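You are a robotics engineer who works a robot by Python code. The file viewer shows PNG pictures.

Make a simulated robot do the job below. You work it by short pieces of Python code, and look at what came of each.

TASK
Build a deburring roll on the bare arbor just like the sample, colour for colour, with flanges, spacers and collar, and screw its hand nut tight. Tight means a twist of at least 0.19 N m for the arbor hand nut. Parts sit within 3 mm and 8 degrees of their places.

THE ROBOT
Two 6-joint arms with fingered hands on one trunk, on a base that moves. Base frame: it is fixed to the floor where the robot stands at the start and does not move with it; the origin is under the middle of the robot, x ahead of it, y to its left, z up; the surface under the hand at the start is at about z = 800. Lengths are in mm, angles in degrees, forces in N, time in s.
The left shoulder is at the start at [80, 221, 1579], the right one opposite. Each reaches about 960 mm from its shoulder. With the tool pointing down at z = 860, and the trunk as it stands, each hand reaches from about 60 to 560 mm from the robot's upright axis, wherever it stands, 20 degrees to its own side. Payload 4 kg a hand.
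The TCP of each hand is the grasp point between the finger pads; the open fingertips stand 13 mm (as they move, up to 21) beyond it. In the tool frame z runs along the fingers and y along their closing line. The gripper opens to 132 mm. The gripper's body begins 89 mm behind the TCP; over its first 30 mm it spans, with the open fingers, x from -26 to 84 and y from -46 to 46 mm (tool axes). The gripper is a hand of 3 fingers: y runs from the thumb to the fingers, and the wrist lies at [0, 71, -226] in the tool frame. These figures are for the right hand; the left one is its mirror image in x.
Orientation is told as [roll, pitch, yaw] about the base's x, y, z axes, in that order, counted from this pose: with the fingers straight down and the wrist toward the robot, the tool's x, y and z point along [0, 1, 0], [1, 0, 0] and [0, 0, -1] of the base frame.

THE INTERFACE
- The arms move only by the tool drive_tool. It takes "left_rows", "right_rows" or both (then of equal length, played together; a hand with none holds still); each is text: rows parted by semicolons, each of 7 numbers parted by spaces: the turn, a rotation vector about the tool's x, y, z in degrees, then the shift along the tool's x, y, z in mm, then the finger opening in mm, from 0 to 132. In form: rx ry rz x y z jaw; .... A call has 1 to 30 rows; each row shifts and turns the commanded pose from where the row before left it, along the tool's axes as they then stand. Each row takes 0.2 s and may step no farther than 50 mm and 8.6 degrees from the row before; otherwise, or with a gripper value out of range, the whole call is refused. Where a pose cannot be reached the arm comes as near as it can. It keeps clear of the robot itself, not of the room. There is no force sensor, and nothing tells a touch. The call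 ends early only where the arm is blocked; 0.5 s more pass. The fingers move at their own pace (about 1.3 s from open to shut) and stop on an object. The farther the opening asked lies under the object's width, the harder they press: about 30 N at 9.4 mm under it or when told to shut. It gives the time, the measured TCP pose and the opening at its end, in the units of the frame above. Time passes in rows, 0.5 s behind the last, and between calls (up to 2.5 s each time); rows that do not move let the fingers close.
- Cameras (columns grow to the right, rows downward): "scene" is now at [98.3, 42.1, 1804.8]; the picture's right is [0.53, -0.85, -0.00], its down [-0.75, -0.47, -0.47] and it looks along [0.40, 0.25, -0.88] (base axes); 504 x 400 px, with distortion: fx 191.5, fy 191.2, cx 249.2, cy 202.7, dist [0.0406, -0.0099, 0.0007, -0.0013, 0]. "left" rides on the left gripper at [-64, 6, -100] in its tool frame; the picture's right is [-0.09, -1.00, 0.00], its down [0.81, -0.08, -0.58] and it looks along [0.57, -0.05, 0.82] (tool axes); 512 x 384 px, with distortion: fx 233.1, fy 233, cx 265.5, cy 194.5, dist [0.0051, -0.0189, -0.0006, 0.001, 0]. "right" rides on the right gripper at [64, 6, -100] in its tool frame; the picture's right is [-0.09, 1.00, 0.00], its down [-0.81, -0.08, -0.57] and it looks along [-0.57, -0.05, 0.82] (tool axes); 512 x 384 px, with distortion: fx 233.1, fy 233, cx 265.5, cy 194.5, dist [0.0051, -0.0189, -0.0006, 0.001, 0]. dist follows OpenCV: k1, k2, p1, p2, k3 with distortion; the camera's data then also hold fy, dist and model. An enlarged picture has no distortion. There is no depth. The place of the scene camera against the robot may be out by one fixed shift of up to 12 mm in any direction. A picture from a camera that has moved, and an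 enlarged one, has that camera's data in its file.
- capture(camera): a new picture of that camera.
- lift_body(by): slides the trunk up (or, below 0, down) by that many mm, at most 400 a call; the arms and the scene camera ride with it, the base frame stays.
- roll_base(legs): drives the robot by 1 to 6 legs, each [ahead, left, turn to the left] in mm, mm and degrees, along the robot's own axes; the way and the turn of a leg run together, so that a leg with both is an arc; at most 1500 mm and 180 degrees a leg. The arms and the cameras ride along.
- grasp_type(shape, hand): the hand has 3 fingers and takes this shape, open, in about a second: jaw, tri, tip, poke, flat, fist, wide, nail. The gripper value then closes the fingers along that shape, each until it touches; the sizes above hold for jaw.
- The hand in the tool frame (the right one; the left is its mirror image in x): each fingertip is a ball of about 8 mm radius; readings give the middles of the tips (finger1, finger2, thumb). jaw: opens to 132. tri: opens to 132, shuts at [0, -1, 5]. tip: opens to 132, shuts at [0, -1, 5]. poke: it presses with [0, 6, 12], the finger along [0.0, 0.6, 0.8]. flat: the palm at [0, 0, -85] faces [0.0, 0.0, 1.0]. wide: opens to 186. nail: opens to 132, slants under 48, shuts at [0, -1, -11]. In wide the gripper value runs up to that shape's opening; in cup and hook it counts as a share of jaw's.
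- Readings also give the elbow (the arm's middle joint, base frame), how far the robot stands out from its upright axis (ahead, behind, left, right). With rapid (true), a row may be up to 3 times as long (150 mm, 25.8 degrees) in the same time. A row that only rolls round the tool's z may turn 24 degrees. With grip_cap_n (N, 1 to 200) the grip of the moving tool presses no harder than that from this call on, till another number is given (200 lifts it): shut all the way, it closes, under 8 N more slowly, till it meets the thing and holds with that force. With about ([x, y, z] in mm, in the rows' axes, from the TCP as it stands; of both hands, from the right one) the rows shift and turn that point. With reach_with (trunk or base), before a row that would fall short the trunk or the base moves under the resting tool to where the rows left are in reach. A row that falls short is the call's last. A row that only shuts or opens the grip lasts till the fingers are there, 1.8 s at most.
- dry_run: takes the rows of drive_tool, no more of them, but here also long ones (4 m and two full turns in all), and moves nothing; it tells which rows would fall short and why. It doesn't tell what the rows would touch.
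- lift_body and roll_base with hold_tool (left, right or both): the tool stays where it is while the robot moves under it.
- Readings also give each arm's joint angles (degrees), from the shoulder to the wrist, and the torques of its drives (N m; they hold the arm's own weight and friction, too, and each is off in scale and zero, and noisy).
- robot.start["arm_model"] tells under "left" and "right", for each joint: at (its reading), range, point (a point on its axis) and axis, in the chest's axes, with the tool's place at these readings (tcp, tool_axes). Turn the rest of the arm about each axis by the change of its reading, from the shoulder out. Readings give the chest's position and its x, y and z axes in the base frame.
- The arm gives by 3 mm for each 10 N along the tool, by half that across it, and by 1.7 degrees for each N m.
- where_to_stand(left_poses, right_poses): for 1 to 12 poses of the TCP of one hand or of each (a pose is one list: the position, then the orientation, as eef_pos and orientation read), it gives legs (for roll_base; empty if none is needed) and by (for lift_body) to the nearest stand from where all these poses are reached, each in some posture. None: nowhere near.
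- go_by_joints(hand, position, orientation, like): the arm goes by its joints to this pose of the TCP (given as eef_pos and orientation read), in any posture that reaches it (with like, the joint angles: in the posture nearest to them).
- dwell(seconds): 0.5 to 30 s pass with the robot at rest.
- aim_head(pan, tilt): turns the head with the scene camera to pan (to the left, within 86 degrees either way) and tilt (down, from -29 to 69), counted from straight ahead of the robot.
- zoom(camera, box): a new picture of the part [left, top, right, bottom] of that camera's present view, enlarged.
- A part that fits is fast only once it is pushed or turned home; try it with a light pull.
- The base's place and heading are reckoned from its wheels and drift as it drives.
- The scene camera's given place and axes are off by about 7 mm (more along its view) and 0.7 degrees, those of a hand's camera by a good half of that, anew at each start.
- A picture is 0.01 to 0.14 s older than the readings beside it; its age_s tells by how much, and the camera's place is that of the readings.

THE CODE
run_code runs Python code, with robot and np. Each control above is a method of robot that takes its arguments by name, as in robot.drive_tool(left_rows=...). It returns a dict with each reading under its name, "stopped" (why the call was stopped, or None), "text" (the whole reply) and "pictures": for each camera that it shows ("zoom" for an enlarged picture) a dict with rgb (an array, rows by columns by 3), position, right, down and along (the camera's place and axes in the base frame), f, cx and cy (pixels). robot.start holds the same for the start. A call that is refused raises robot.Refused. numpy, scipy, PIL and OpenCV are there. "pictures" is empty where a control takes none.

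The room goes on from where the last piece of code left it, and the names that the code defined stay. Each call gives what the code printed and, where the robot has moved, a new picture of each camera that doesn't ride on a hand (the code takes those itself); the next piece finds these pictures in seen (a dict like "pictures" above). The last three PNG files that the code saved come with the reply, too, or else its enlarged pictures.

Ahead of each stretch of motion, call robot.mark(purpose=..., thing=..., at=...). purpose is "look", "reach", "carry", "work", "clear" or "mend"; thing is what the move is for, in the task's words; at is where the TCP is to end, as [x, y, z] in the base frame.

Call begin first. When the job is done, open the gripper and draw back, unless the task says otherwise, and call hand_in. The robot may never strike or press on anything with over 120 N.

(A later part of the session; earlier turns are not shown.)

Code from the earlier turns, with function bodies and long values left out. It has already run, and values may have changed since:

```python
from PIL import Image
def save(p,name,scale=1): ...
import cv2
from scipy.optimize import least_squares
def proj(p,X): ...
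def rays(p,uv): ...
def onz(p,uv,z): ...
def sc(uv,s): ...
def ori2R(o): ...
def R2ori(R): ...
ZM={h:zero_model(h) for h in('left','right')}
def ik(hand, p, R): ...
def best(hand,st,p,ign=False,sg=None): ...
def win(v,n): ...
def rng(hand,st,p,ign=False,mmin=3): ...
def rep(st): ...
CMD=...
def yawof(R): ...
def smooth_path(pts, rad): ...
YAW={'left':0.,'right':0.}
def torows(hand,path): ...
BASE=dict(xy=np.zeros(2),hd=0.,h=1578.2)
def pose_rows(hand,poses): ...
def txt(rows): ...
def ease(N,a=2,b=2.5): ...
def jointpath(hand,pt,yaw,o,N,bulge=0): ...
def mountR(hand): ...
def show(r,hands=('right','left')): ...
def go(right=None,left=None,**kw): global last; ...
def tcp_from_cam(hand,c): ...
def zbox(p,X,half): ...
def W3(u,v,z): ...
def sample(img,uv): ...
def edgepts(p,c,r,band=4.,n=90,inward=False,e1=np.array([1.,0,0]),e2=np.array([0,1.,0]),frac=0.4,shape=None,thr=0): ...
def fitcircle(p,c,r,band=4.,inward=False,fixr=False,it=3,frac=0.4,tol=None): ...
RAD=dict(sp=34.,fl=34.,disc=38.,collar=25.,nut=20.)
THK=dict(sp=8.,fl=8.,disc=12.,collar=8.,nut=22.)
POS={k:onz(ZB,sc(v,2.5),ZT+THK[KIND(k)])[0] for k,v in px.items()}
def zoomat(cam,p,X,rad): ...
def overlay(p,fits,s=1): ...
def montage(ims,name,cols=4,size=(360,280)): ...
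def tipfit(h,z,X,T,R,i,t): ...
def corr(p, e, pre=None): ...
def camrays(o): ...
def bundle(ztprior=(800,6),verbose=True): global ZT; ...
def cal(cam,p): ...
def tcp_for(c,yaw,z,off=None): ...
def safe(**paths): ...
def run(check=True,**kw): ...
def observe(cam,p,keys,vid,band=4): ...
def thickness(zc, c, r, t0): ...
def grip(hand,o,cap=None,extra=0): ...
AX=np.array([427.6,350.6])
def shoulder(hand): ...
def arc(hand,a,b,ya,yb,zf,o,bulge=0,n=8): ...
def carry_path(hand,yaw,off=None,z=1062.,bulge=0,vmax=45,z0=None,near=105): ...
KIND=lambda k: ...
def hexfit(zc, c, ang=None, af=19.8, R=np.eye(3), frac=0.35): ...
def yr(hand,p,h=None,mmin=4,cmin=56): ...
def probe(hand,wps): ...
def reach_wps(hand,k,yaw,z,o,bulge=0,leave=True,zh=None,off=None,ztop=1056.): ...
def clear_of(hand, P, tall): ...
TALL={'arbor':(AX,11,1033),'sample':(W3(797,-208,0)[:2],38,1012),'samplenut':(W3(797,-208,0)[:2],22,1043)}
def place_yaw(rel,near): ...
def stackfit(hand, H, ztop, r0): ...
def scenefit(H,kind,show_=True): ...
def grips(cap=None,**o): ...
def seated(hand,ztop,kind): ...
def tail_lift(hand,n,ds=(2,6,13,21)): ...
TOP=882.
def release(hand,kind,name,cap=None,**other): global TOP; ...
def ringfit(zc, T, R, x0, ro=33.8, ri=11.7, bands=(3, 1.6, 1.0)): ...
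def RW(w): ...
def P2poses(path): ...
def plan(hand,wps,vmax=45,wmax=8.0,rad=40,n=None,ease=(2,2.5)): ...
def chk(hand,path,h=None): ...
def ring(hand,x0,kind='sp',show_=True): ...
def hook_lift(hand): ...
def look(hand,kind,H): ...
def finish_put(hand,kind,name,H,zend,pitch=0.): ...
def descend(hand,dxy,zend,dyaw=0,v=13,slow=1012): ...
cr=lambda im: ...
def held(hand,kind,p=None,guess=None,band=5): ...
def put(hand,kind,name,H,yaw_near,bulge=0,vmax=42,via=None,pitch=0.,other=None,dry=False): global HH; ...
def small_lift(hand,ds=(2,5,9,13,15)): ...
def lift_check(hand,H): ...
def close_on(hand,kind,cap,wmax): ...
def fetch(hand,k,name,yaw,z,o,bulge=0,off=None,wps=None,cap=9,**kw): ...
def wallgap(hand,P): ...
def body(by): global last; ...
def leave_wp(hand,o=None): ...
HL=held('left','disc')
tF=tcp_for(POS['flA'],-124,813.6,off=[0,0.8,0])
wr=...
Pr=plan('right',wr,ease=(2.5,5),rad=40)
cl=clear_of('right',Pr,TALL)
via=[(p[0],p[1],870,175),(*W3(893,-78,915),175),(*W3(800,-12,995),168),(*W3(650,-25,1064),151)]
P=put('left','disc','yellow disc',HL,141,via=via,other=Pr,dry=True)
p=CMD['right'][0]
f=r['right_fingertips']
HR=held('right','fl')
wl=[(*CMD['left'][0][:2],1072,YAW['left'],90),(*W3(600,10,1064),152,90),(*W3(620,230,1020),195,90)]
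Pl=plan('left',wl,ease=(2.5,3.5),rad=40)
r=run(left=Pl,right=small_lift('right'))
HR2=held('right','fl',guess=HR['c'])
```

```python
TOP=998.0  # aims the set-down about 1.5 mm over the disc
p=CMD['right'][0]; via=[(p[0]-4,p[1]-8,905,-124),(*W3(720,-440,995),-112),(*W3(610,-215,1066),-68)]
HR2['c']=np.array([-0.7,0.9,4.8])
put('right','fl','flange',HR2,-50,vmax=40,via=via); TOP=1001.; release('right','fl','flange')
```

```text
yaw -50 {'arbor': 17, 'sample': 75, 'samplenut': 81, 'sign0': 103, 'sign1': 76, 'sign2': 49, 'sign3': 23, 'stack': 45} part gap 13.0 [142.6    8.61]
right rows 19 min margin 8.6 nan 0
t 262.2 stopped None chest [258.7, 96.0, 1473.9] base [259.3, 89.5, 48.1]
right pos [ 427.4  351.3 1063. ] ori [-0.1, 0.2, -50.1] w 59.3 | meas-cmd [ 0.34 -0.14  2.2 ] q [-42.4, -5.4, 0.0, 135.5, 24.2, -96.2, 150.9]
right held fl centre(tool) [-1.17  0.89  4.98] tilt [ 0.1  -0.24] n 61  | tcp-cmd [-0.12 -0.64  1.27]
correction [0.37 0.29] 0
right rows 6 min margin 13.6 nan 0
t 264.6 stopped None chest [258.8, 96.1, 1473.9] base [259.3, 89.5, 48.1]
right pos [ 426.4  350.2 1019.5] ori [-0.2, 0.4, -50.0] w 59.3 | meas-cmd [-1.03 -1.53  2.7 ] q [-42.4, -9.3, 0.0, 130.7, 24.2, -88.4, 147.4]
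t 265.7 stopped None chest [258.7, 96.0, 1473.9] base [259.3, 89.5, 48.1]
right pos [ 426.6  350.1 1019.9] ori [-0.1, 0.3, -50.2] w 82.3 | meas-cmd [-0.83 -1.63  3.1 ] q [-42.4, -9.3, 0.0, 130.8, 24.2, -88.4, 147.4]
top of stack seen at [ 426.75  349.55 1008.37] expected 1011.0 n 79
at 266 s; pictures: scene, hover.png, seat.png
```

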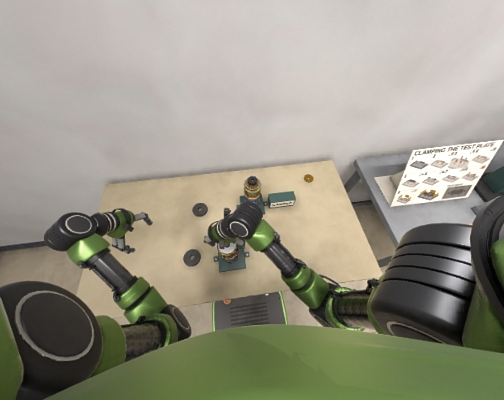

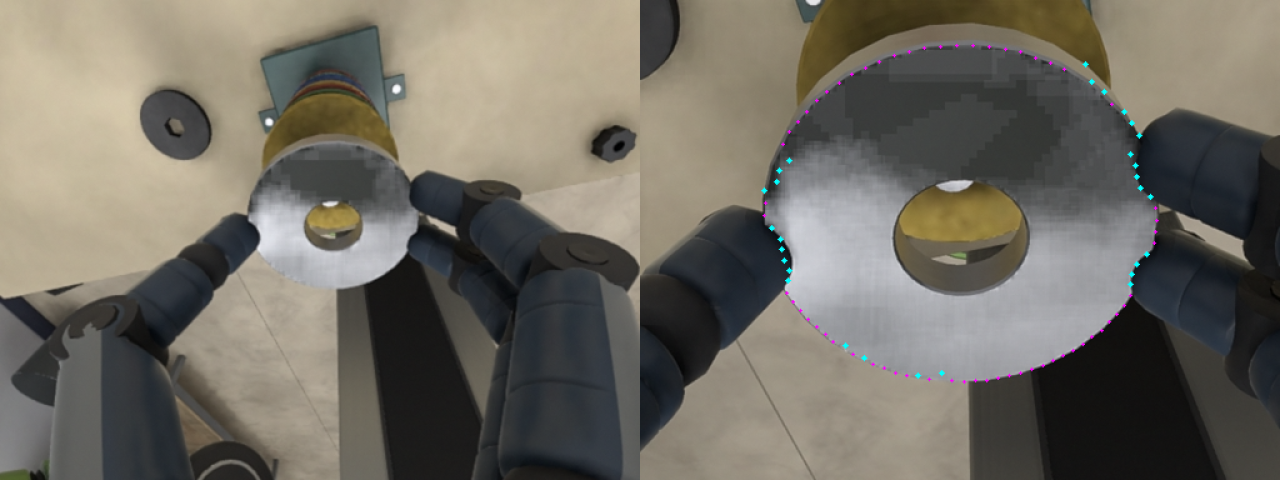

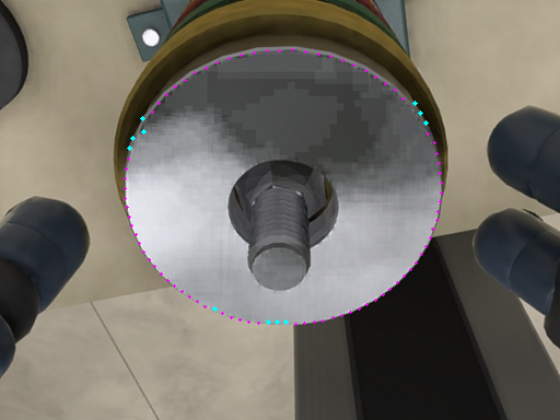

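```python
p=robot.capture(camera='right')['pictures']['right']; T,R=tcp_from_cam('right',p)
zt=zoomat('right',cal('right',p),[*AX,1022],20); zc=cal('right',zt)
for zz in(1031,1033,1035):
    g=onz(zc,proj(zc,[*AX,1033]),zz)[0]; f=fitcircle(zc,g,4.9,band=2,it=4); print(zz,f['c'],round(f['r'],2),f['n'],'tool',R.T@(f['c']-T))
print('cmd',CMD['right'][0],'T',T)
S=robot.capture(camera='scene')['pictures']['scene']; zs=zoomat('scene',cal('scene',S),POS['collar'],34); zsc=cal('scene',zs)
fo=fitcircle(zsc,POS['collar'],26,band=3,it=4); fi=fitcircle(zsc,fo['c'],6.5,band=2.5,inward=True,it=4); print(fo['c'],fo['r'],fi['c'],fi['r'],thickness(zsc,fo['c'],fo['r'],10))
zsm=zoomat('scene',cal('scene',S),W3(797,-208,1020),48)
montage([overlay(zt,[f]),overlay(zs,[fo,fi]),zsm['rgb']],'m.png',2,(700,525))
print(yr('right',[*POS['collar'][:2],813],mmin=2))
```

```text
1031 [ 426.88  350.6  1031.  ] 4.94 80 tool [  0.1   -0.64 -13.36]
1033 [ 428.13  351.45 1033.  ] 4.82 80 tool [  1.61  -0.5  -15.36]
1035 [ 429.39  352.31 1035.  ] 4.7 80 tool [  3.12  -0.36 -17.36]
cmd [ 427.43  351.73 1016.8 ] T [ 427.17  350.09 1017.64]
[1026.4   317.58  809.33] 25.84798955066006 [1027.02  317.78  809.33] 6.955636697023365 [(np.float64(-1.66), np.float64(42.1)), (np.float64(0.14), np.float64(65.8)), (np.float64(6.88), np.float64(85.1))]
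[[-170, -156], [-144, -130]]
at 266 s; pictures: m.png
```

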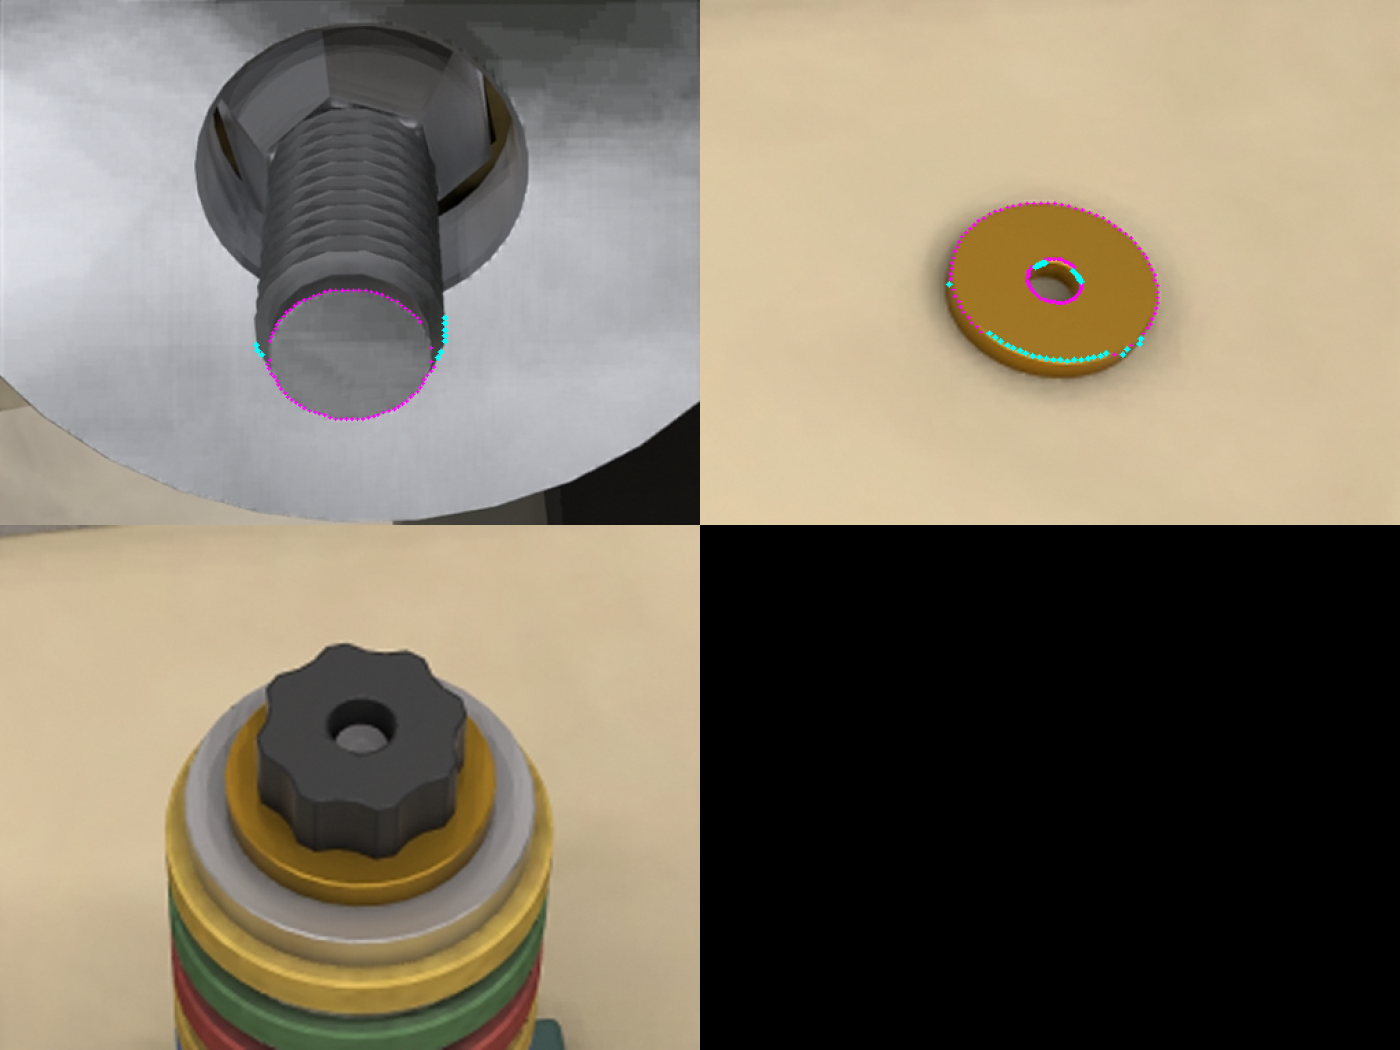

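```python
zf=zoomat('right',cal('right',p),[*AX,1011],46); 
for zz in(1008,1010):
    f=fitcircle(cal('right',zf),[*AX,zz],33.75,band=3,it=4); print('flange',f['c'],round(f['r'],2),f['n'],'tool',R.T@(f['c']-T))
REF=dict(p=p,T=T,R=R,zf=zf,zt=zt)
TOP=1010.; THK['collar']=8.; POS['collar']=np.r_[onz(zsc,proj(zsc,(fo['c']+fi['c'])/2),807.5)[0]]; print(POS['collar'])
tC=tcp_for(POS['collar'],-137,819.3,off=[0,0.3,0])
wr=[(*CMD['right'][0][:2],1074,YAW['right'],76),(*W3(610,-215,1066),-72,66),(*W3(800,-470,985),-120,64),(tC[0],tC[1],875,-137,64),(*tC,-137,64)]
r=fetch('right','collar','collar',-137,819.3,64,wps=wr,cap=14)
def ringfit(zc,T,R,x0,ro=33.8,ri=11.7,bands=(3,1.6,1.0),sri=0.03):
    x=np.r_[x0,ri].astype(float); o=R.T@(zc['position']-T)
    for band in bands:
        n=np.array([x[3],x[4],1.]); n/=np.linalg.norm(n); e1=np.cross([0,1,0],n); e1/=np.linalg.norm(e1); e2=np.cross(n,e1); c=T+R@x[:3]
        Eo=edgepts(zc,c,ro,band=band,n=120,e1=R@e1,e2=R@e2,frac=0.25,thr=1.0); Ei=edgepts(zc,c,x[5],band=min(band,ri*0.5),n=60,e1=R@e1,e2=R@e2,inward=True,frac=0.25,thr=1.0)
        a=(Eo[:,:3]-c)@R; Eo=Eo[~((a[:,1]>0)&(np.abs(a[:,0])<(23 if ro>30 else 20)))&~((a[:,1]<0)&(np.abs(a[:,0])<(15 if ro>30 else 13)))]
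        do=rays(zc,Eo[:,3:])@R; di=rays(zc,Ei[:,3:])@R
        def res(x):
            n=np.array([x[3],x[4],1.]); f=lambda d:np.linalg.norm(o+d*(((x[:3]-o)@n)/(d@n))[:,None]-x[:3],axis=1)
            return np.r_[(f(do)-ro)/0.15,(f(di)-x[5])/0.15,(x[5]-ri)/sri]
        s=least_squares(res,x,loss='cauchy'); x=s.x
    e=np.abs(res(x)[:-1])<2.5; uv=np.vstack([Eo[:,3:],Ei[:,3:]])
    return x,dict(uv=uv[e],bad=uv[~e])
def ring(hand,x0,kind='sp'):
    p=robot.capture(camera=hand)['pictures'][hand]; T,R=tcp_from_cam(hand,p); z=zoomat(hand,cal(hand,p),T+R@np.array(x0[:3],float),RAD[kind]+14); zc=cal(hand,z)
    kw=dict(ro=25.8,ri=6.9,sri=0.3) if kind=='collar' else {}
    x,f=ringfit(zc,T,R,np.array(x0,float),bands=(4,2.5,1.6,1.0),**kw)
    print(hand,'ring centre',x[:3],'tilt',np.degrees(x[3:5]),'ri',round(x[5],2),'n',len(f['uv']),len(f['bad']),'| tcp-cmd',T-CMD[hand][0])
    return dict(c=x[:3],tilt=x[3:5],x=x[:5],z=z,zc=zc,T=T,R=R,p=p,im=overlay(z,[f]),n=len(f['uv']))
HR=ring('right',[0,0.3,12,0,0],'collar'); print(thickness(HR['zc'],HR['T']+HR['R']@HR['c'],25.9,8)); montage([HR['p']['rgb'],HR['im']],'m.png',2,(700,525))
```

```text
flange [ 426.58  349.43 1008.  ] 33.87 74 tool [-0.88  0.17  9.64]
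flange [ 427.56  350.11 1010.  ] 33.22 74 tool [0.32 0.26 7.64]
[1028.13  317.99  807.5 ]
{'arbor': 28, 'sample': 58, 'samplenut': 64, 'sign0': 128, 'sign1': 120, 'sign2': 103, 'sign3': 80, 'stack': 12} [145.62   8.04]
right rows 21 min margin 8.0 nan 0
t 271.1 stopped None chest [260.7, 96.5, 1474.4] base [259.3, 89.5, 48.1]
right pos [1027.2  319.7  818.6] ori [0.0, -0.2, -137.1] w 64.2 | meas-cmd [-1.15  1.5  -0.7 ] q [20.4, 36.3, 0.0, 34.7, 17.7, -33.3, 153.4]
right ring centre [ 1.46 -0.16 11.13] tilt [1.4  0.65] ri 6.95 n 101 23 | tcp-cmd [-0.81  0.48  0.38]
[(np.float64(0.19), np.float64(19.0)), (np.float64(5.01), np.float64(14.4)), (np.float64(5.39), np.float64(14.4)), (np.float64(7.2), np.float64(38.8))]
at 271 s; pictures: scene, m.png
```

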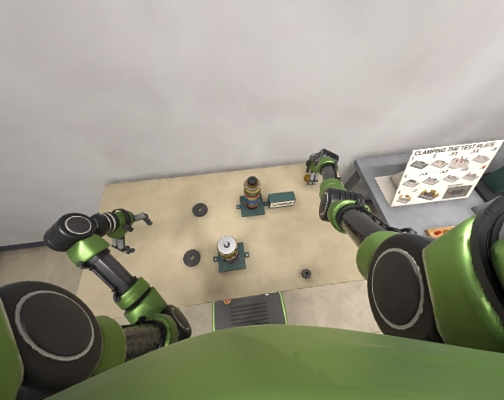

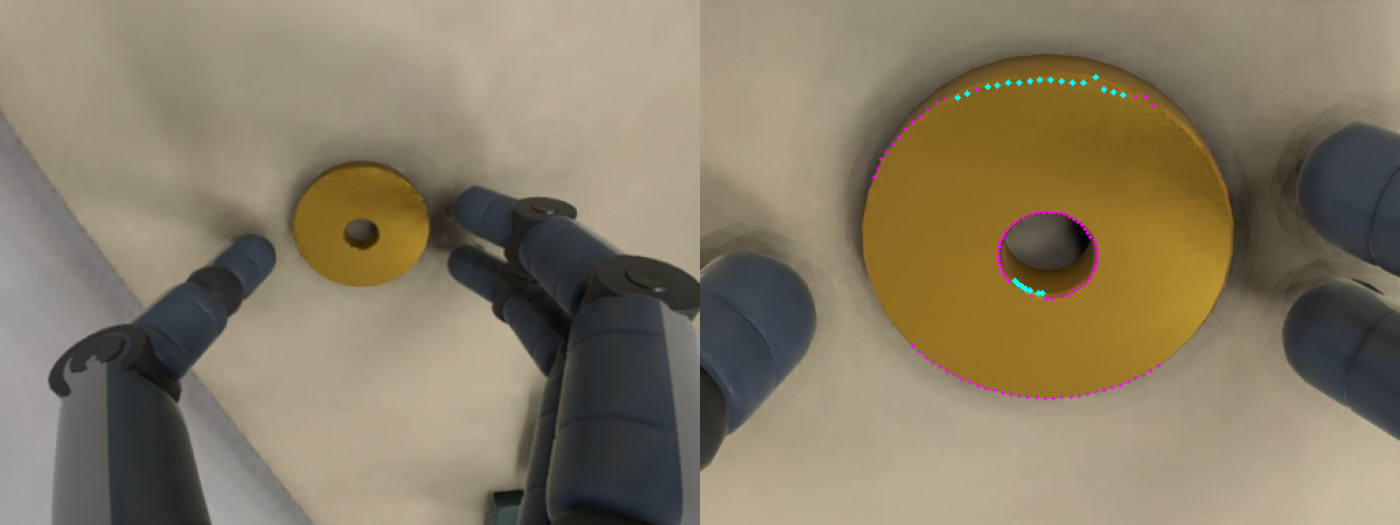

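```python
p=CMD['right'][0]+CMD['right'][1]@[1.2,-0.3,0]
r=run(right=np.array([np.r_[p[:2],820.0,-137,58,0]]+[np.r_[p[:2],820.0,-137,0,0]]*5),check=False,grip_cap_n=14); f=r['right_fingertips']; print(f)
HR=ring('right',[0,0,12.8,0,0],'collar'); montage([HR['im']],'m.png',1,(700,525))
```

```text
t 273.4 stopped None chest [260.4, 96.5, 1474.4] base [259.3, 89.5, 48.1]
right pos [1027.7  317.   820.7] ori [0.0, -0.3, -137.1] w 31.5 | meas-cmd [-1.68 -0.52  0.7 ] q [20.5, 36.2, 0.0, 35.2, 17.6, -33.8, 153.5]
[[12.3, 24.8, 5.3], [-12.1, 24.9, 6.9], [-0.3, -24.2, 4.7]]
right ring centre [-0.36 -0.6  14.91] tilt [-0.08  0.08] ri 7.05 n 108 17 | tcp-cmd [-0.99 -0.82  0.58]
at 273 s; pictures: scene, m.png
```

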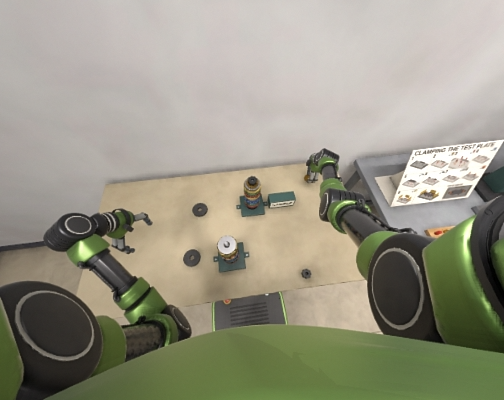

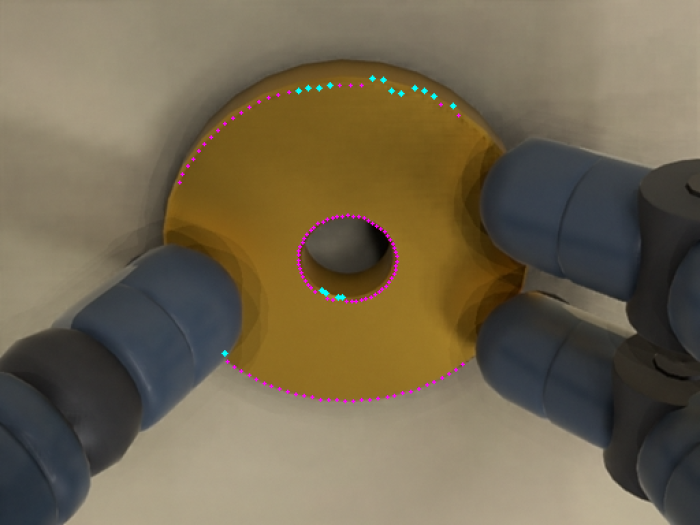

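```python
box=[205,105,325,195]
a0=robot.zoom(camera='right',box=[200,100,340,215])['pictures']['zoom']
robot.mark(purpose='carry',thing='collar',at=[*AX,1032])
r=run(right=small_lift('right'),check=False); print(r['right_fingertips'])
a=robot.zoom(camera='right',box=[200,100,340,215])['pictures']['zoom']
r=robot.dwell(seconds=2); show(r,('right',))
b=robot.zoom(camera='right',box=[200,100,340,215])['pictures']['zoom']
def edges_on(a,b):
    e=cv2.Canny(cv2.GaussianBlur(cv2.cvtColor(a['rgb'],cv2.COLOR_RGB2HSV)[...,1],(0,0),1.0),25,60)>0; B=b['rgb'].copy(); B[e]=[255,0,255]; return B
HR2=ring('right',HR['x'],'collar')
montage([edges_on(a0,b),edges_on(a,b)],'m.png',2,(768,576))
```

```text
t 275.0 stopped None chest [260.9, 96.6, 1474.4] base [259.3, 89.5, 48.1]
right pos [1028.4  317.4  837.5] ori [0.0, -0.2, -137.1] w 31.4 | meas-cmd [-0.98 -0.12  2.5 ] q [20.6, 34.0, 0.0, 41.7, 15.9, -37.9, 155.5]
[[12.3, 24.8, 5.3], [-12.1, 24.9, 6.9], [-0.3, -24.2, 4.7]]
t 277.0 stopped None chest [260.9, 96.6, 1474.4] base [259.3, 89.5, 48.1]
right pos [1028.3  317.6  837.6] ori [0.0, -0.2, -137.1] w 31.4 | meas-cmd [-1.08  0.08  2.6 ] q [20.5, 34.0, 0.0, 41.7, 15.9, -37.9, 155.5]
right ring centre [-0.12 -0.56 14.43] tilt [0.5  0.06] ri 6.99 n 109 17 | tcp-cmd [-1.04 -0.54  1.03]
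at 277 s; pictures: scene, m.png
```

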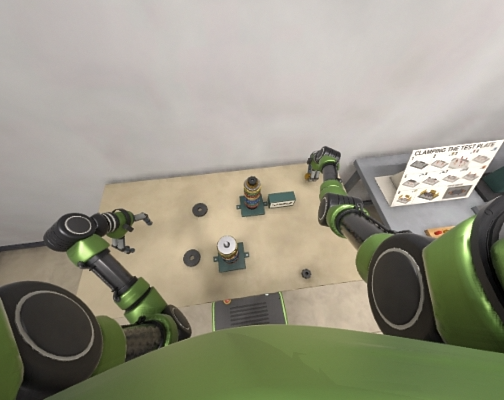

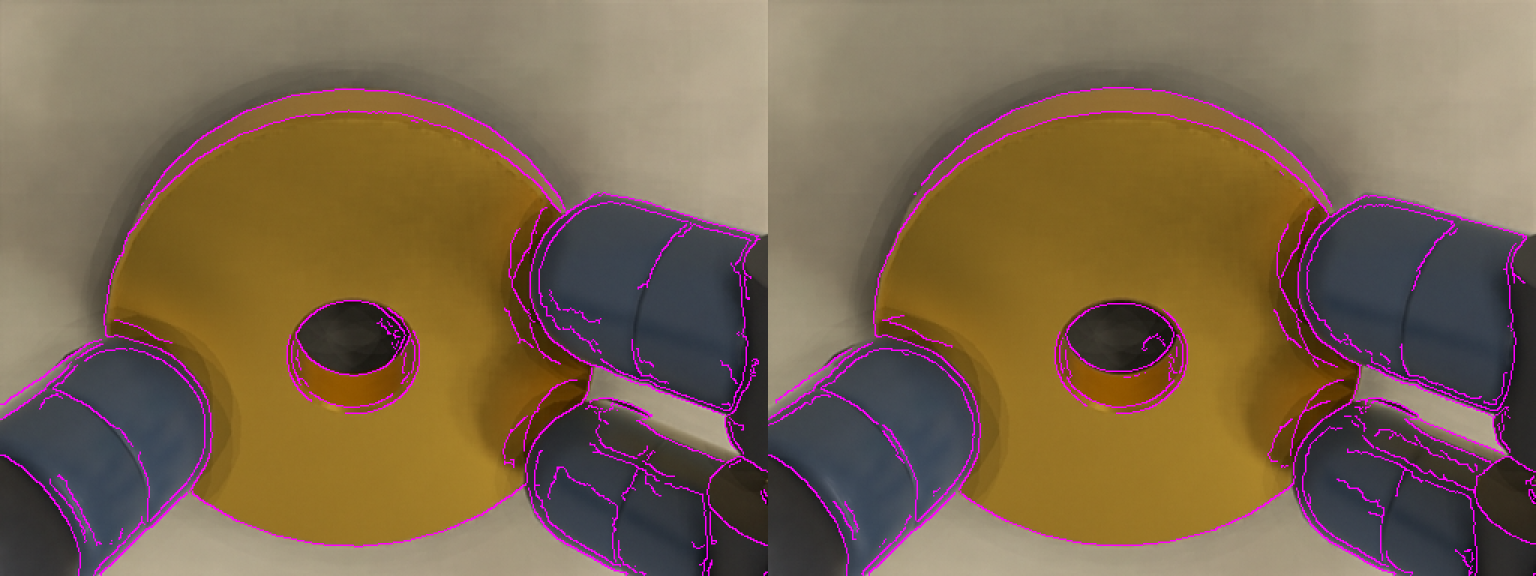

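```python
c=np.array([0.1,-0.5,13.6]); R=ori2R([0,0,-50]); t=np.r_[AX+[-0.3,0.3]-(R@c)[:2],1060.]
p=CMD['right'][0]
wps=[(p[0]-3,p[1]-3,880,-137,0),(*W3(800,-470,990),-118,0),(*W3(615,-215,1072),-68,0),(t[0],t[1],1070,-50,0),(*t,-50,0)]
P=plan('right',wps,vmax=35,rad=[40,40,40,6],ease=(5,5)); print(clear_of('right',P,TALL),chk('right',P)[:,-2:].min(0)); print(P[-7:,:4])
r=run(right=P)
HC=ring('right',HR2['x'],'collar')
zt=zoomat('right',cal('right',HC['p']),HC['T']+HC['R']@HC['c'],13); save(zt,'a.png',2)
S=robot.capture(camera='scene')['pictures']['scene']; zs=zoomat('scene',cal('scene',S),[*AX,1040],42)
montage([HC['im'],zs['rgb']],'m.png',2,(700,525))
```

```text
{'arbor': 25, 'sample': 59, 'samplenut': 67, 'sign0': 132, 'sign1': 126, 'sign2': 108, 'sign3': 83, 'stack': 37} [151.76   8.64]
[[ 533.31  321.77 1071.46  -63.14]
 [ 500.95  330.55 1071.01  -59.12]
 [ 471.82  338.45 1070.61  -55.5 ]
 [ 449.17  344.59 1070.3   -52.69]
 [ 432.99  348.98 1070.07  -50.68]
 [ 427.54  350.45 1063.35  -50.  ]
 [ 427.54  350.45 1060.    -50.  ]]
right rows 26 min margin 8.6 nan 0
t 283.2 stopped None chest [258.2, 95.7, 1473.8] base [259.3, 89.5, 48.1]
right pos [ 426.5  350.5 1062. ] ori [-0.3, 0.1, -50.0] w 31.4 | meas-cmd [-1.04  0.05  2.  ] q [-42.3, -5.5, 0.0, 135.4, 24.6, -96.3, 150.7]
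right ring centre [-0.06 -0.55 15.16] tilt [-0.37 -0.46] ri 7.04 n 121 4 | tcp-cmd [-0.12 -0.09  2.07]
at 283 s; pictures: scene, a.png, m.png
```

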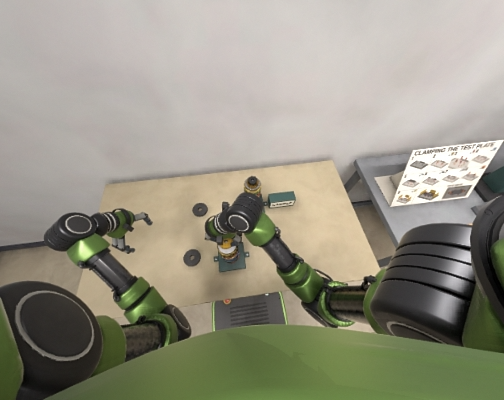

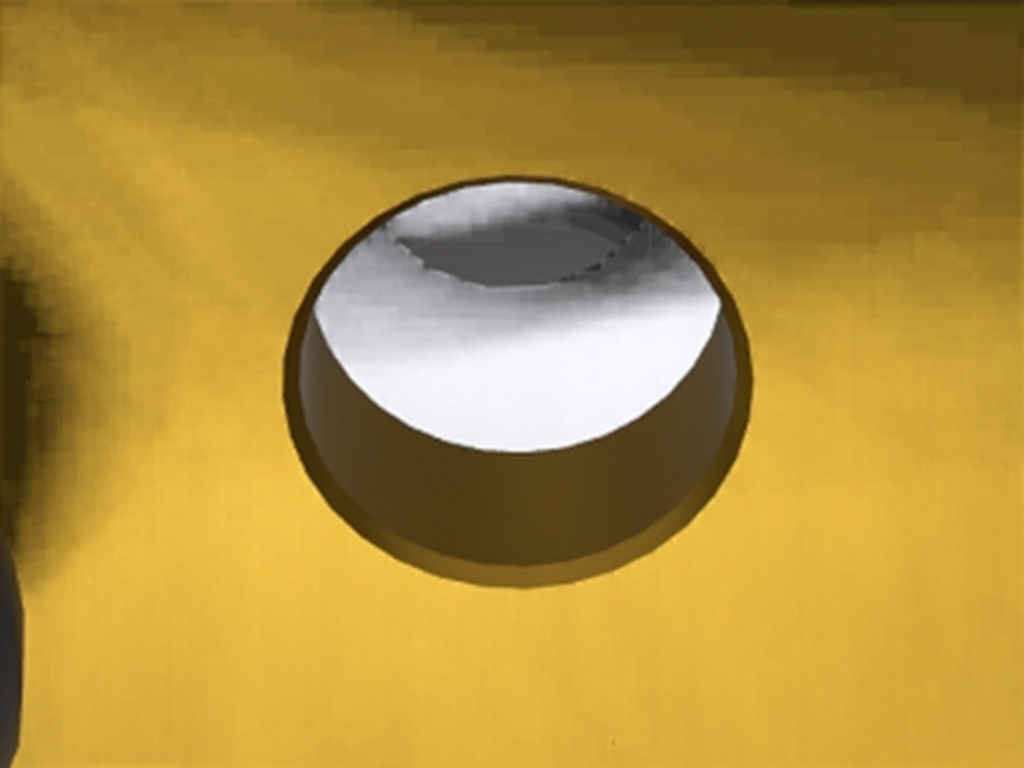

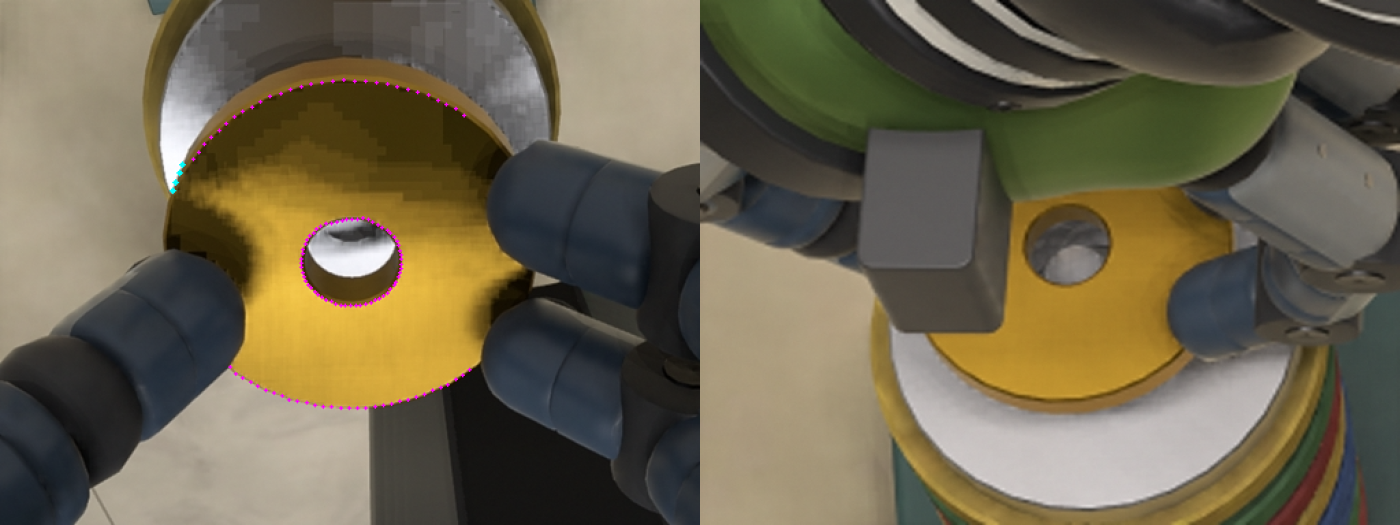

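```python
zs2=zoomat('scene',cal('scene',S),[*AX,1042],14); zsc=cal('scene',zs2); ztc=cal('right',zt); ZC=1047.5
fh_s=fitcircle(zsc,[427.3,350.8,ZC],7.0,band=2,inward=True,it=4); fh_h=fitcircle(ztc,np.r_[(HC['T']+HC['R']@HC['c'])[:2],ZC],7.0,band=1.5,inward=True,it=4)
print(fh_s['c'],fh_s['r'],fh_h['c'],fh_h['r'])
Image.fromarray(overlay(zs2,[fh_s],2)).save('a.png')
E=onz(ztc,sc([[400,243],[425,266],[455,278],[490,287],[530,287],[570,280],[603,264],[630,240]],2),ZC)
xh=least_squares(lambda x:np.hypot(*(E[:,:2]-x).T)-4.9*113/128,E[:,:2].mean(0)+[3,3]).x; print('hand: stud seen at',xh-fh_h['c'][:2],'slope',(ztc['position'][:2]-xh)/(ztc['position'][2]-ZC))
print('scene slope',(zsc['position'][:2]-AX)/(zsc['position'][2]-ZC))
```

```text
[ 429.02  351.58 1047.5 ] 6.997668734284359 [ 427.2   350.84 1047.5 ] 7.0633886314146626
hand: stud seen at [6.22 4.47] slope [0.41 0.28]
scene slope [-0.14 -0.28]
at 283 s; pictures: a.png
```

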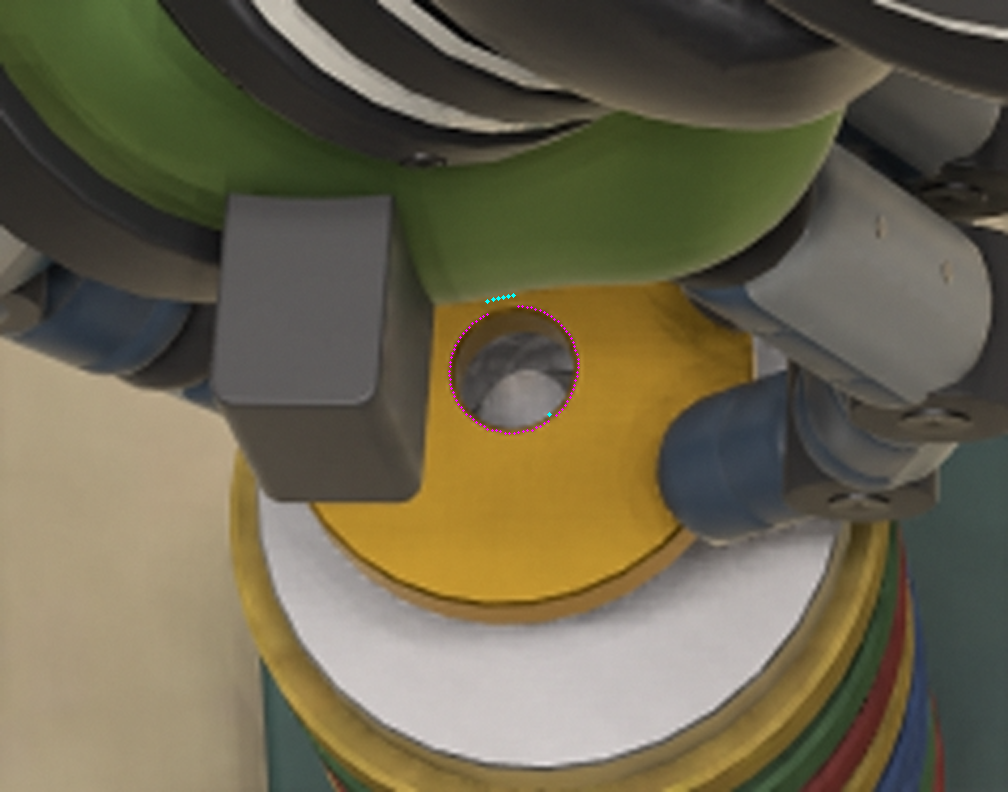

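```python
E=onz(zsc,sc([[482,408],[488,389],[503,374],[526,369],[548,376],[563,393]],2),ZC)
xs=least_squares(lambda x:np.hypot(*(E[:,:2]-x).T)-4.8,E[:,:2].mean(0)+[-2,-2]).x; ds=xs-fh_s['c'][:2]; dh=xh-fh_h['c'][:2]
sh=(ztc['position'][:2]-xh)/(ztc['position'][2]-ZC); ss=(zsc['position'][:2]-AX)/(zsc['position'][2]-ZC)
A=np.array([[1,0,sh[0]],[0,1,sh[1]],[1,0,ss[0]],[0,1,ss[1]]]); sol=np.linalg.lstsq(A,np.r_[dh,ds],rcond=None)[0]; print('offset to stud',sol[:2],'gap',sol[2],'res',A@sol-np.r_[dh,ds])
assert np.linalg.norm(sol[:2])<1.5 and 11<sol[2]<18
p=CMD['right'][0].copy(); q=p[:2]+sol[:2]; g=sol[2]
# the collar's underside meets the flange 22.5 mm under the tip
zend=p[2]-(g-8)-22.5+1.5
P=np.array([np.r_[q,z,-50,0,0] for z in [p[2]-2,p[2]-5,p[2]-8,p[2]-11,p[2]-15,p[2]-20,zend+2,zend]]); print(P[:,2])
r=run(right=P); print(r['right_joint torques'])
HC2=ring('right',HC['x'],'collar'); montage([HC2['im']],'m.png',1,(800,600))
```

```text
offset to stud [-0.45  0.17] gap 15.807258799003744 res [-0.16  0.15  0.16 -0.15]
[1058.   1055.   1052.   1049.   1045.   1040.   1033.19 1031.19]
right rows 8 min margin 13.3 nan 0
t 285.1 stopped None chest [258.1, 95.7, 1473.8] base [259.3, 89.5, 48.1]
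right pos [ 427.1  349.4 1033.8] ori [-0.3, 0.1, -50.0] w 31.4 | meas-cmd [ 0.   -1.22  2.61] q [-42.2, -8.1, 0.0, 132.4, 24.5, -91.2, 148.4]
[-0.43, 8.59, -1.68, 4.68, 0.31, 0.53, -0.03]
right ring centre [ 0.03 -0.54 14.97] tilt [-0.2  -0.01] ri 7.08 n 100 25 | tcp-cmd [ 0.52 -0.08  1.1 ]
at 285 s; pictures: scene, m.png
```

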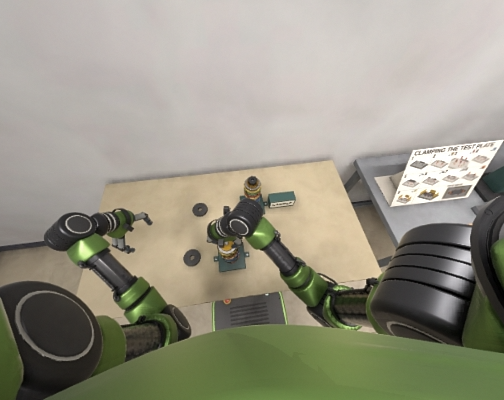

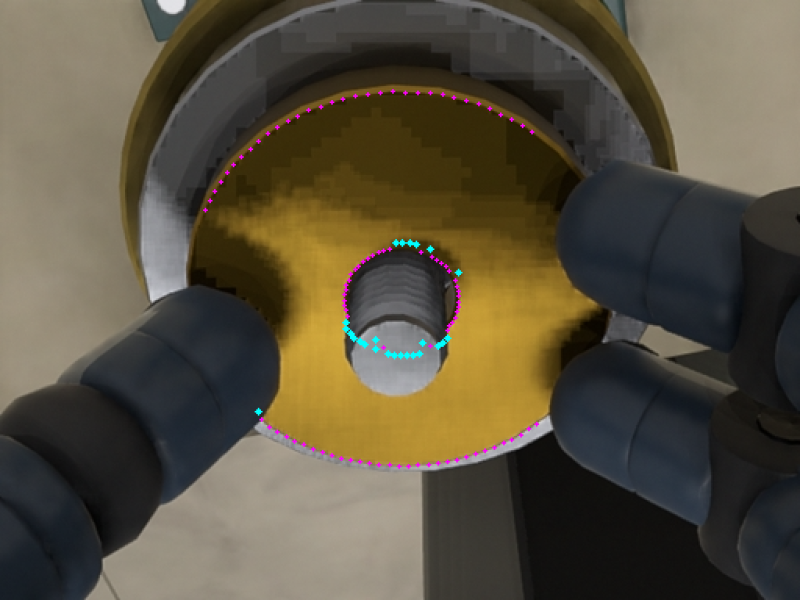

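```python
robot.mark(purpose='clear',thing='collar',at=CMD['right'][0].tolist())
r=grips(right=62); im=seated('right',1018,'collar'); montage([im],'m.png',1,(800,600))
def stroke(hand,d,dz,mmin=2):
    S_=ZM[hand][0][1]; p=S_+np.array([d,0,dz]); out=[]
    for y in range(-180,181,2):
        s=ik(hand,p,ori2R([0,0,y])); 
        if not s: continue
        q=s[0][0]; mg=min(115-abs(q[5]),172-abs(q[6]),164-abs(q[4]),q[3]-18,147-q[3])
        if mg>=mmin:
            if out and y-out[-1][1]<=2: out[-1][1]=y
            else: out.append([y,y])
    return out
for dz in(-556,-548):
    for d in(350,420,480,520,540,560,580,600): print(dz,d,stroke('right',d,dz))
```

```text
t 286.1 stopped None chest [258.1, 95.7, 1473.8] base [259.3, 89.5, 48.1]
right pos [ 427.2  349.4 1034.1] ori [-0.3, 0.1, -50.0] w 61.6 | meas-cmd [ 0.1  -1.22  2.91] q [-42.2, -8.1, 0.0, 132.5, 24.5, -91.3, 148.4]
top of stack seen at [ 427.47  351.33 1017.34] expected 1018 n 83
-556 350 [[-172, -82], [82, 172]]
-556 420 [[-172, -78], [78, 172]]
-556 480 [[-172, -72], [72, 172]]
-556 520 [[-172, -64], [64, 172]]
-556 540 [[-172, -60], [60, 172]]
-556 560 [[-172, -50], [50, 172]]
-556 580 [[-172, -36], [36, 172]]
-556 600 [[-172, -60], [60, 172]]
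-548 350 [[-172, -84], [84, 172]]
-548 420 [[-172, -80], [80, 172]]
-548 480 [[-172, -74], [74, 172]]
-548 520 [[-172, -68], [66, 172]]
-548 540 [[-172, -62], [62, 172]]
-548 560 [[-172, -54], [54, 172]]
-548 580 [[-172, -30], [30, 172]]
-548 600 [[-172, -56], [56, 172]]
at 286 s; pictures: scene, m.png
```

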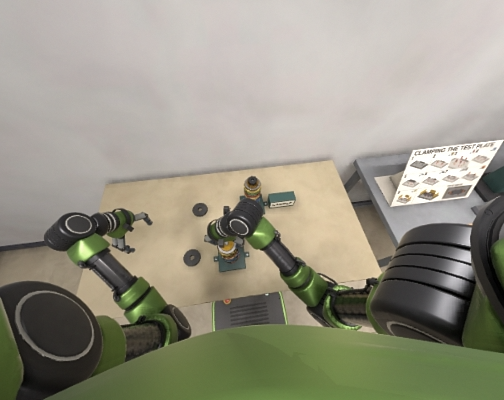

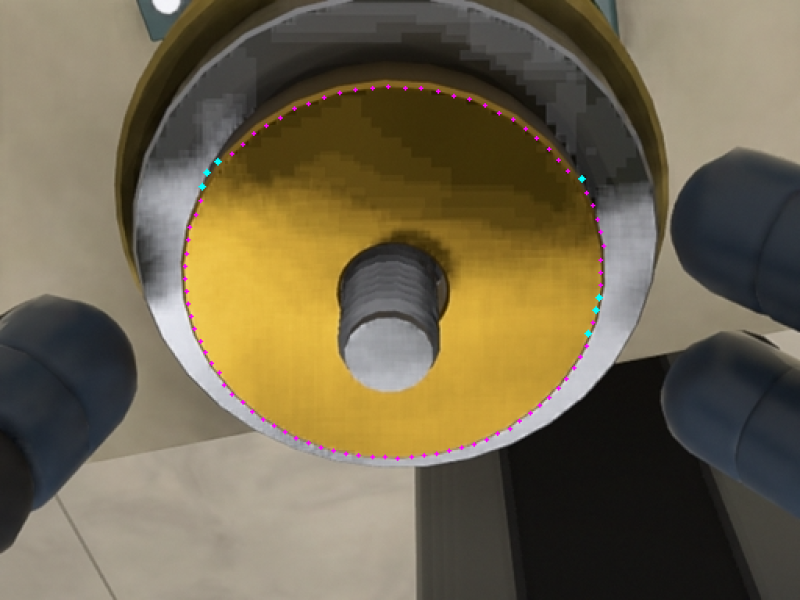

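```python
def topfit(hand,p,X,r,band=2.5,rad=None):
    z=zoomat(hand,cal(hand,p),X,rad or r+8); zc=cal(hand,z); f=fitcircle(zc,X,r,band=band,it=4); o=zc['position']; return f,o+(f['c']-o)*r/f['r'],z
p=robot.capture(camera='right')['pictures']['right']; T,R=tcp_from_cam('right',p)
for nm,X,r_ in(('stud',[*AX,1032],4.88),('collar',[*AX,1017.5],25.75),('flange',[*AX,1009.5],33.75)):
    f,c,z=topfit('right',p,np.array(X),r_,band=2); print(nm,'at fixed z',f['c'],round(f['r'],2),f['n'],'by size',c)
S=robot.capture(camera='scene')['pictures']['scene']
zn=zoomat('scene',cal('scene',S),POS['nut'],32); znc=cal('scene',zn); save(zn,'a.png',2)
fn=fitcircle(znc,np.r_[POS['nut'][:2]+[-2,-1],820],6.6,band=4,inward=True,it=4); print('nut hole',fn['c'],fn['r'],fn['n'])
robot.mark(purpose='reach',thing='hand nut',at=[*fn['c'][:2],816.5])
r=body(110)
r=robot.roll_base(legs=[[-270,0,0]]); last=r; print(r['text'])
```

```text
stud at fixed z [ 427.59  351.99 1032.  ] 4.9 90 by size [ 427.77  352.11 1032.33]
collar at fixed z [ 427.51  351.39 1017.5 ] 25.7 81 by size [ 427.43  351.33 1017.31]
flange at fixed z [ 427.35  350.97 1009.5 ] 33.42 73 by size [ 426.85  350.63 1008.34]
nut hole [586.17  53.22 820.  ] 14.807612387065 53
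t 288.0 stopped None chest [257.9, 95.9, 1584.1] base [259.3, 89.5, 48.1]
right pos [ 426.8  348.9 1142.5] ori [-0.3, 0.1, -50.0] w 61.7 | meas-cmd [-0.3  -1.72  1.31] q [-42.3, -8.3, 0.0, 132.4, 24.4, -91.0, 148.4]
left pos [ 247.4  614.8 1129. ] ori [0.4, 0.2, -164.9] w 88.9 | meas-cmd [ 1.32  1.01 -1.  ] q [36.0, -7.8, 0.0, 129.5, 38.2, -102.0, 125.8]
[-837.0, 3.0]
t: 290.5
left_eef_pos: [62.2, 411.6, 1130.1]
left_orientation: [0.3, 0.3, -164.9]
left_gripper_width: 88.9
left_shape: jaw
left_fingertips: [[-12.2, 53.1, 5.0], [12.4, 52.9, 4.5], [0.2, -54.9, 3.9]]
left_joint angles: [36.1, -7.8, 0.0, 129.6, 38.2, -102.1, 125.9]
left_joint torques: [-0.57, 6.9, 0.78, 6.5, 0.27, 0.43, 0.03]
left_elbow: [-35.4, 85.5, 1204.8]
right_eef_pos: [244.3, 146.8, 1143.3]
right_orientation: [-0.2, 0.2, -49.9]
right_gripper_width: 61.7
right_shape: jaw
right_fingertips: [[11.8, 39.1, 4.8], [-12.4, 39.3, 4.9], [-0.1, -40.4, 3.6]]
right_joint angles: [-42.4, -8.2, 0.0, 132.5, 24.3, -91.1, 148.5]
right_joint torques: [-0.12, 9.24, -1.58, 3.7, 0.34, 0.33, -0.08]
right_elbow: [294.1, -210.5, 1207.2]
trunk travel left (down, up): [-837.0, 3.0]
robot x, y, heading: [78.1, -107.6, 48.2]
stands out: [449.0, 290.0, 459.0, 321.0]
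chest position: [73.9, -108.6, 1584.5]
chest axes: [[0.6648, 0.747, 0.0008], [-0.747, 0.6648, -0.0005], [-0.0009, -0.0003, 1.0]]
head pan, tilt: [-8.1, 62.0]
at 290 s; pictures: scene, a.png
```

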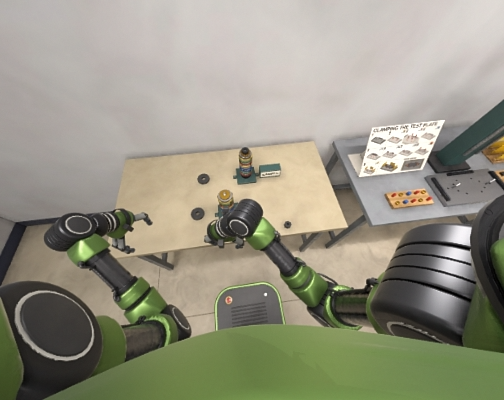

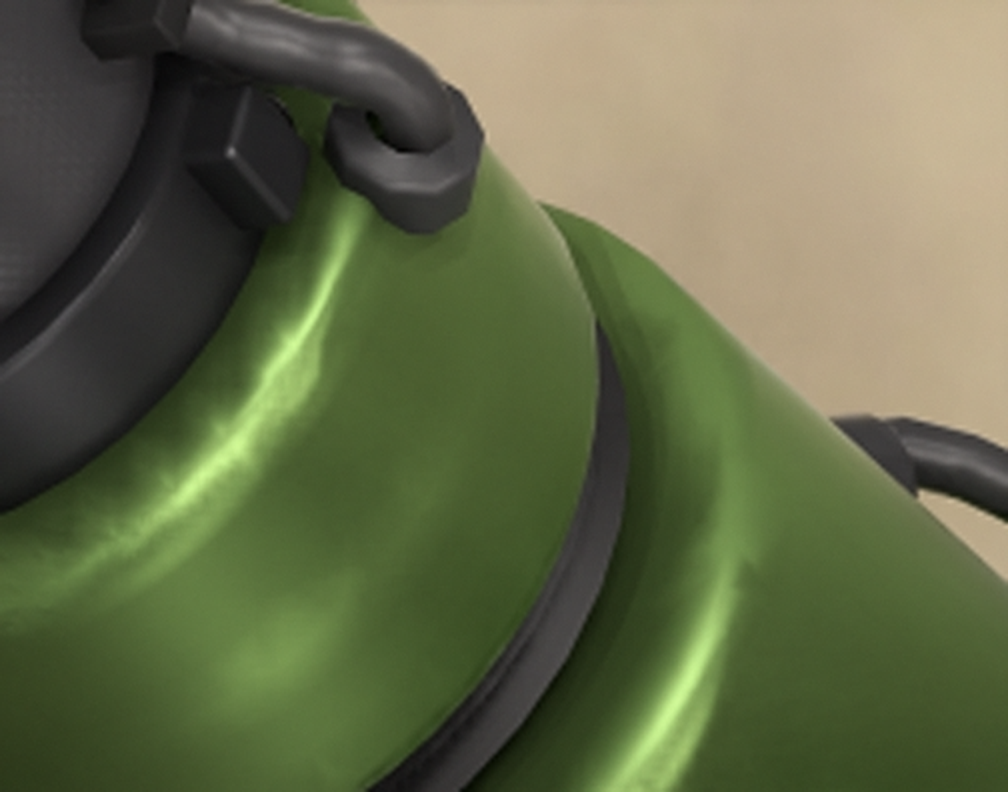

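```python
Rr=robot.capture(camera='right')['pictures']['right']; Ll=robot.capture(camera='left')['pictures']['left']
Tr,Rt=tcp_from_cam('right',Rr); Tl,_=tcp_from_cam('left',Ll); print(Tr,R2ori(Rt),Tl)
dB=np.array([-183.3,-202.9,0]); 
for h in CMD: CMD[h][0]=CMD[h][0]+dB; print(h,CMD[h][0])
BASE['xy']=BASE['xy']+dB[:2]; BASE['h']=1584.3
S=robot.capture(camera='scene')['pictures']['scene']; Sc=cal('scene',S)
ims=[]
for k in('blk2','blk1'):
    X=POS[k].copy(); X[2]=811.5
    if k=='blk1': X[:2]=[310.6,483.4]
    z=zoomat('scene',Sc,X,50); g=hexfit(cal('scene',z),X); print(k,g['c'],g['c']-X,g['n'])
zn=zoomat('scene',Sc,POS['nut'],30); znc=cal('scene',zn)
za=zoomat('scene',Sc,[*AX,960],95); zb=zoomat('scene',Sc,W3(797,-208,960),95); zt=zoomat('scene',Sc,[*AX,1022],36)
montage([za['rgb'],zb['rgb'],zn['rgb'],zt['rgb']],'m.png',2,(756,594))
```

```text
[ 243.1   145.65 1143.29] [ -0.06   0.26 -49.91] [  61.23  411.41 1130.85]
left [  62.78  410.89 1130.  ]
right [ 243.8   147.72 1141.19]
blk2 [498.26 633.65 811.5 ] [-0.51 -1.18  0.  ] 125
blk1 [306.21 484.47 811.5 ] [-4.39  1.07  0.  ] 187
at 290 s; pictures: m.png
```

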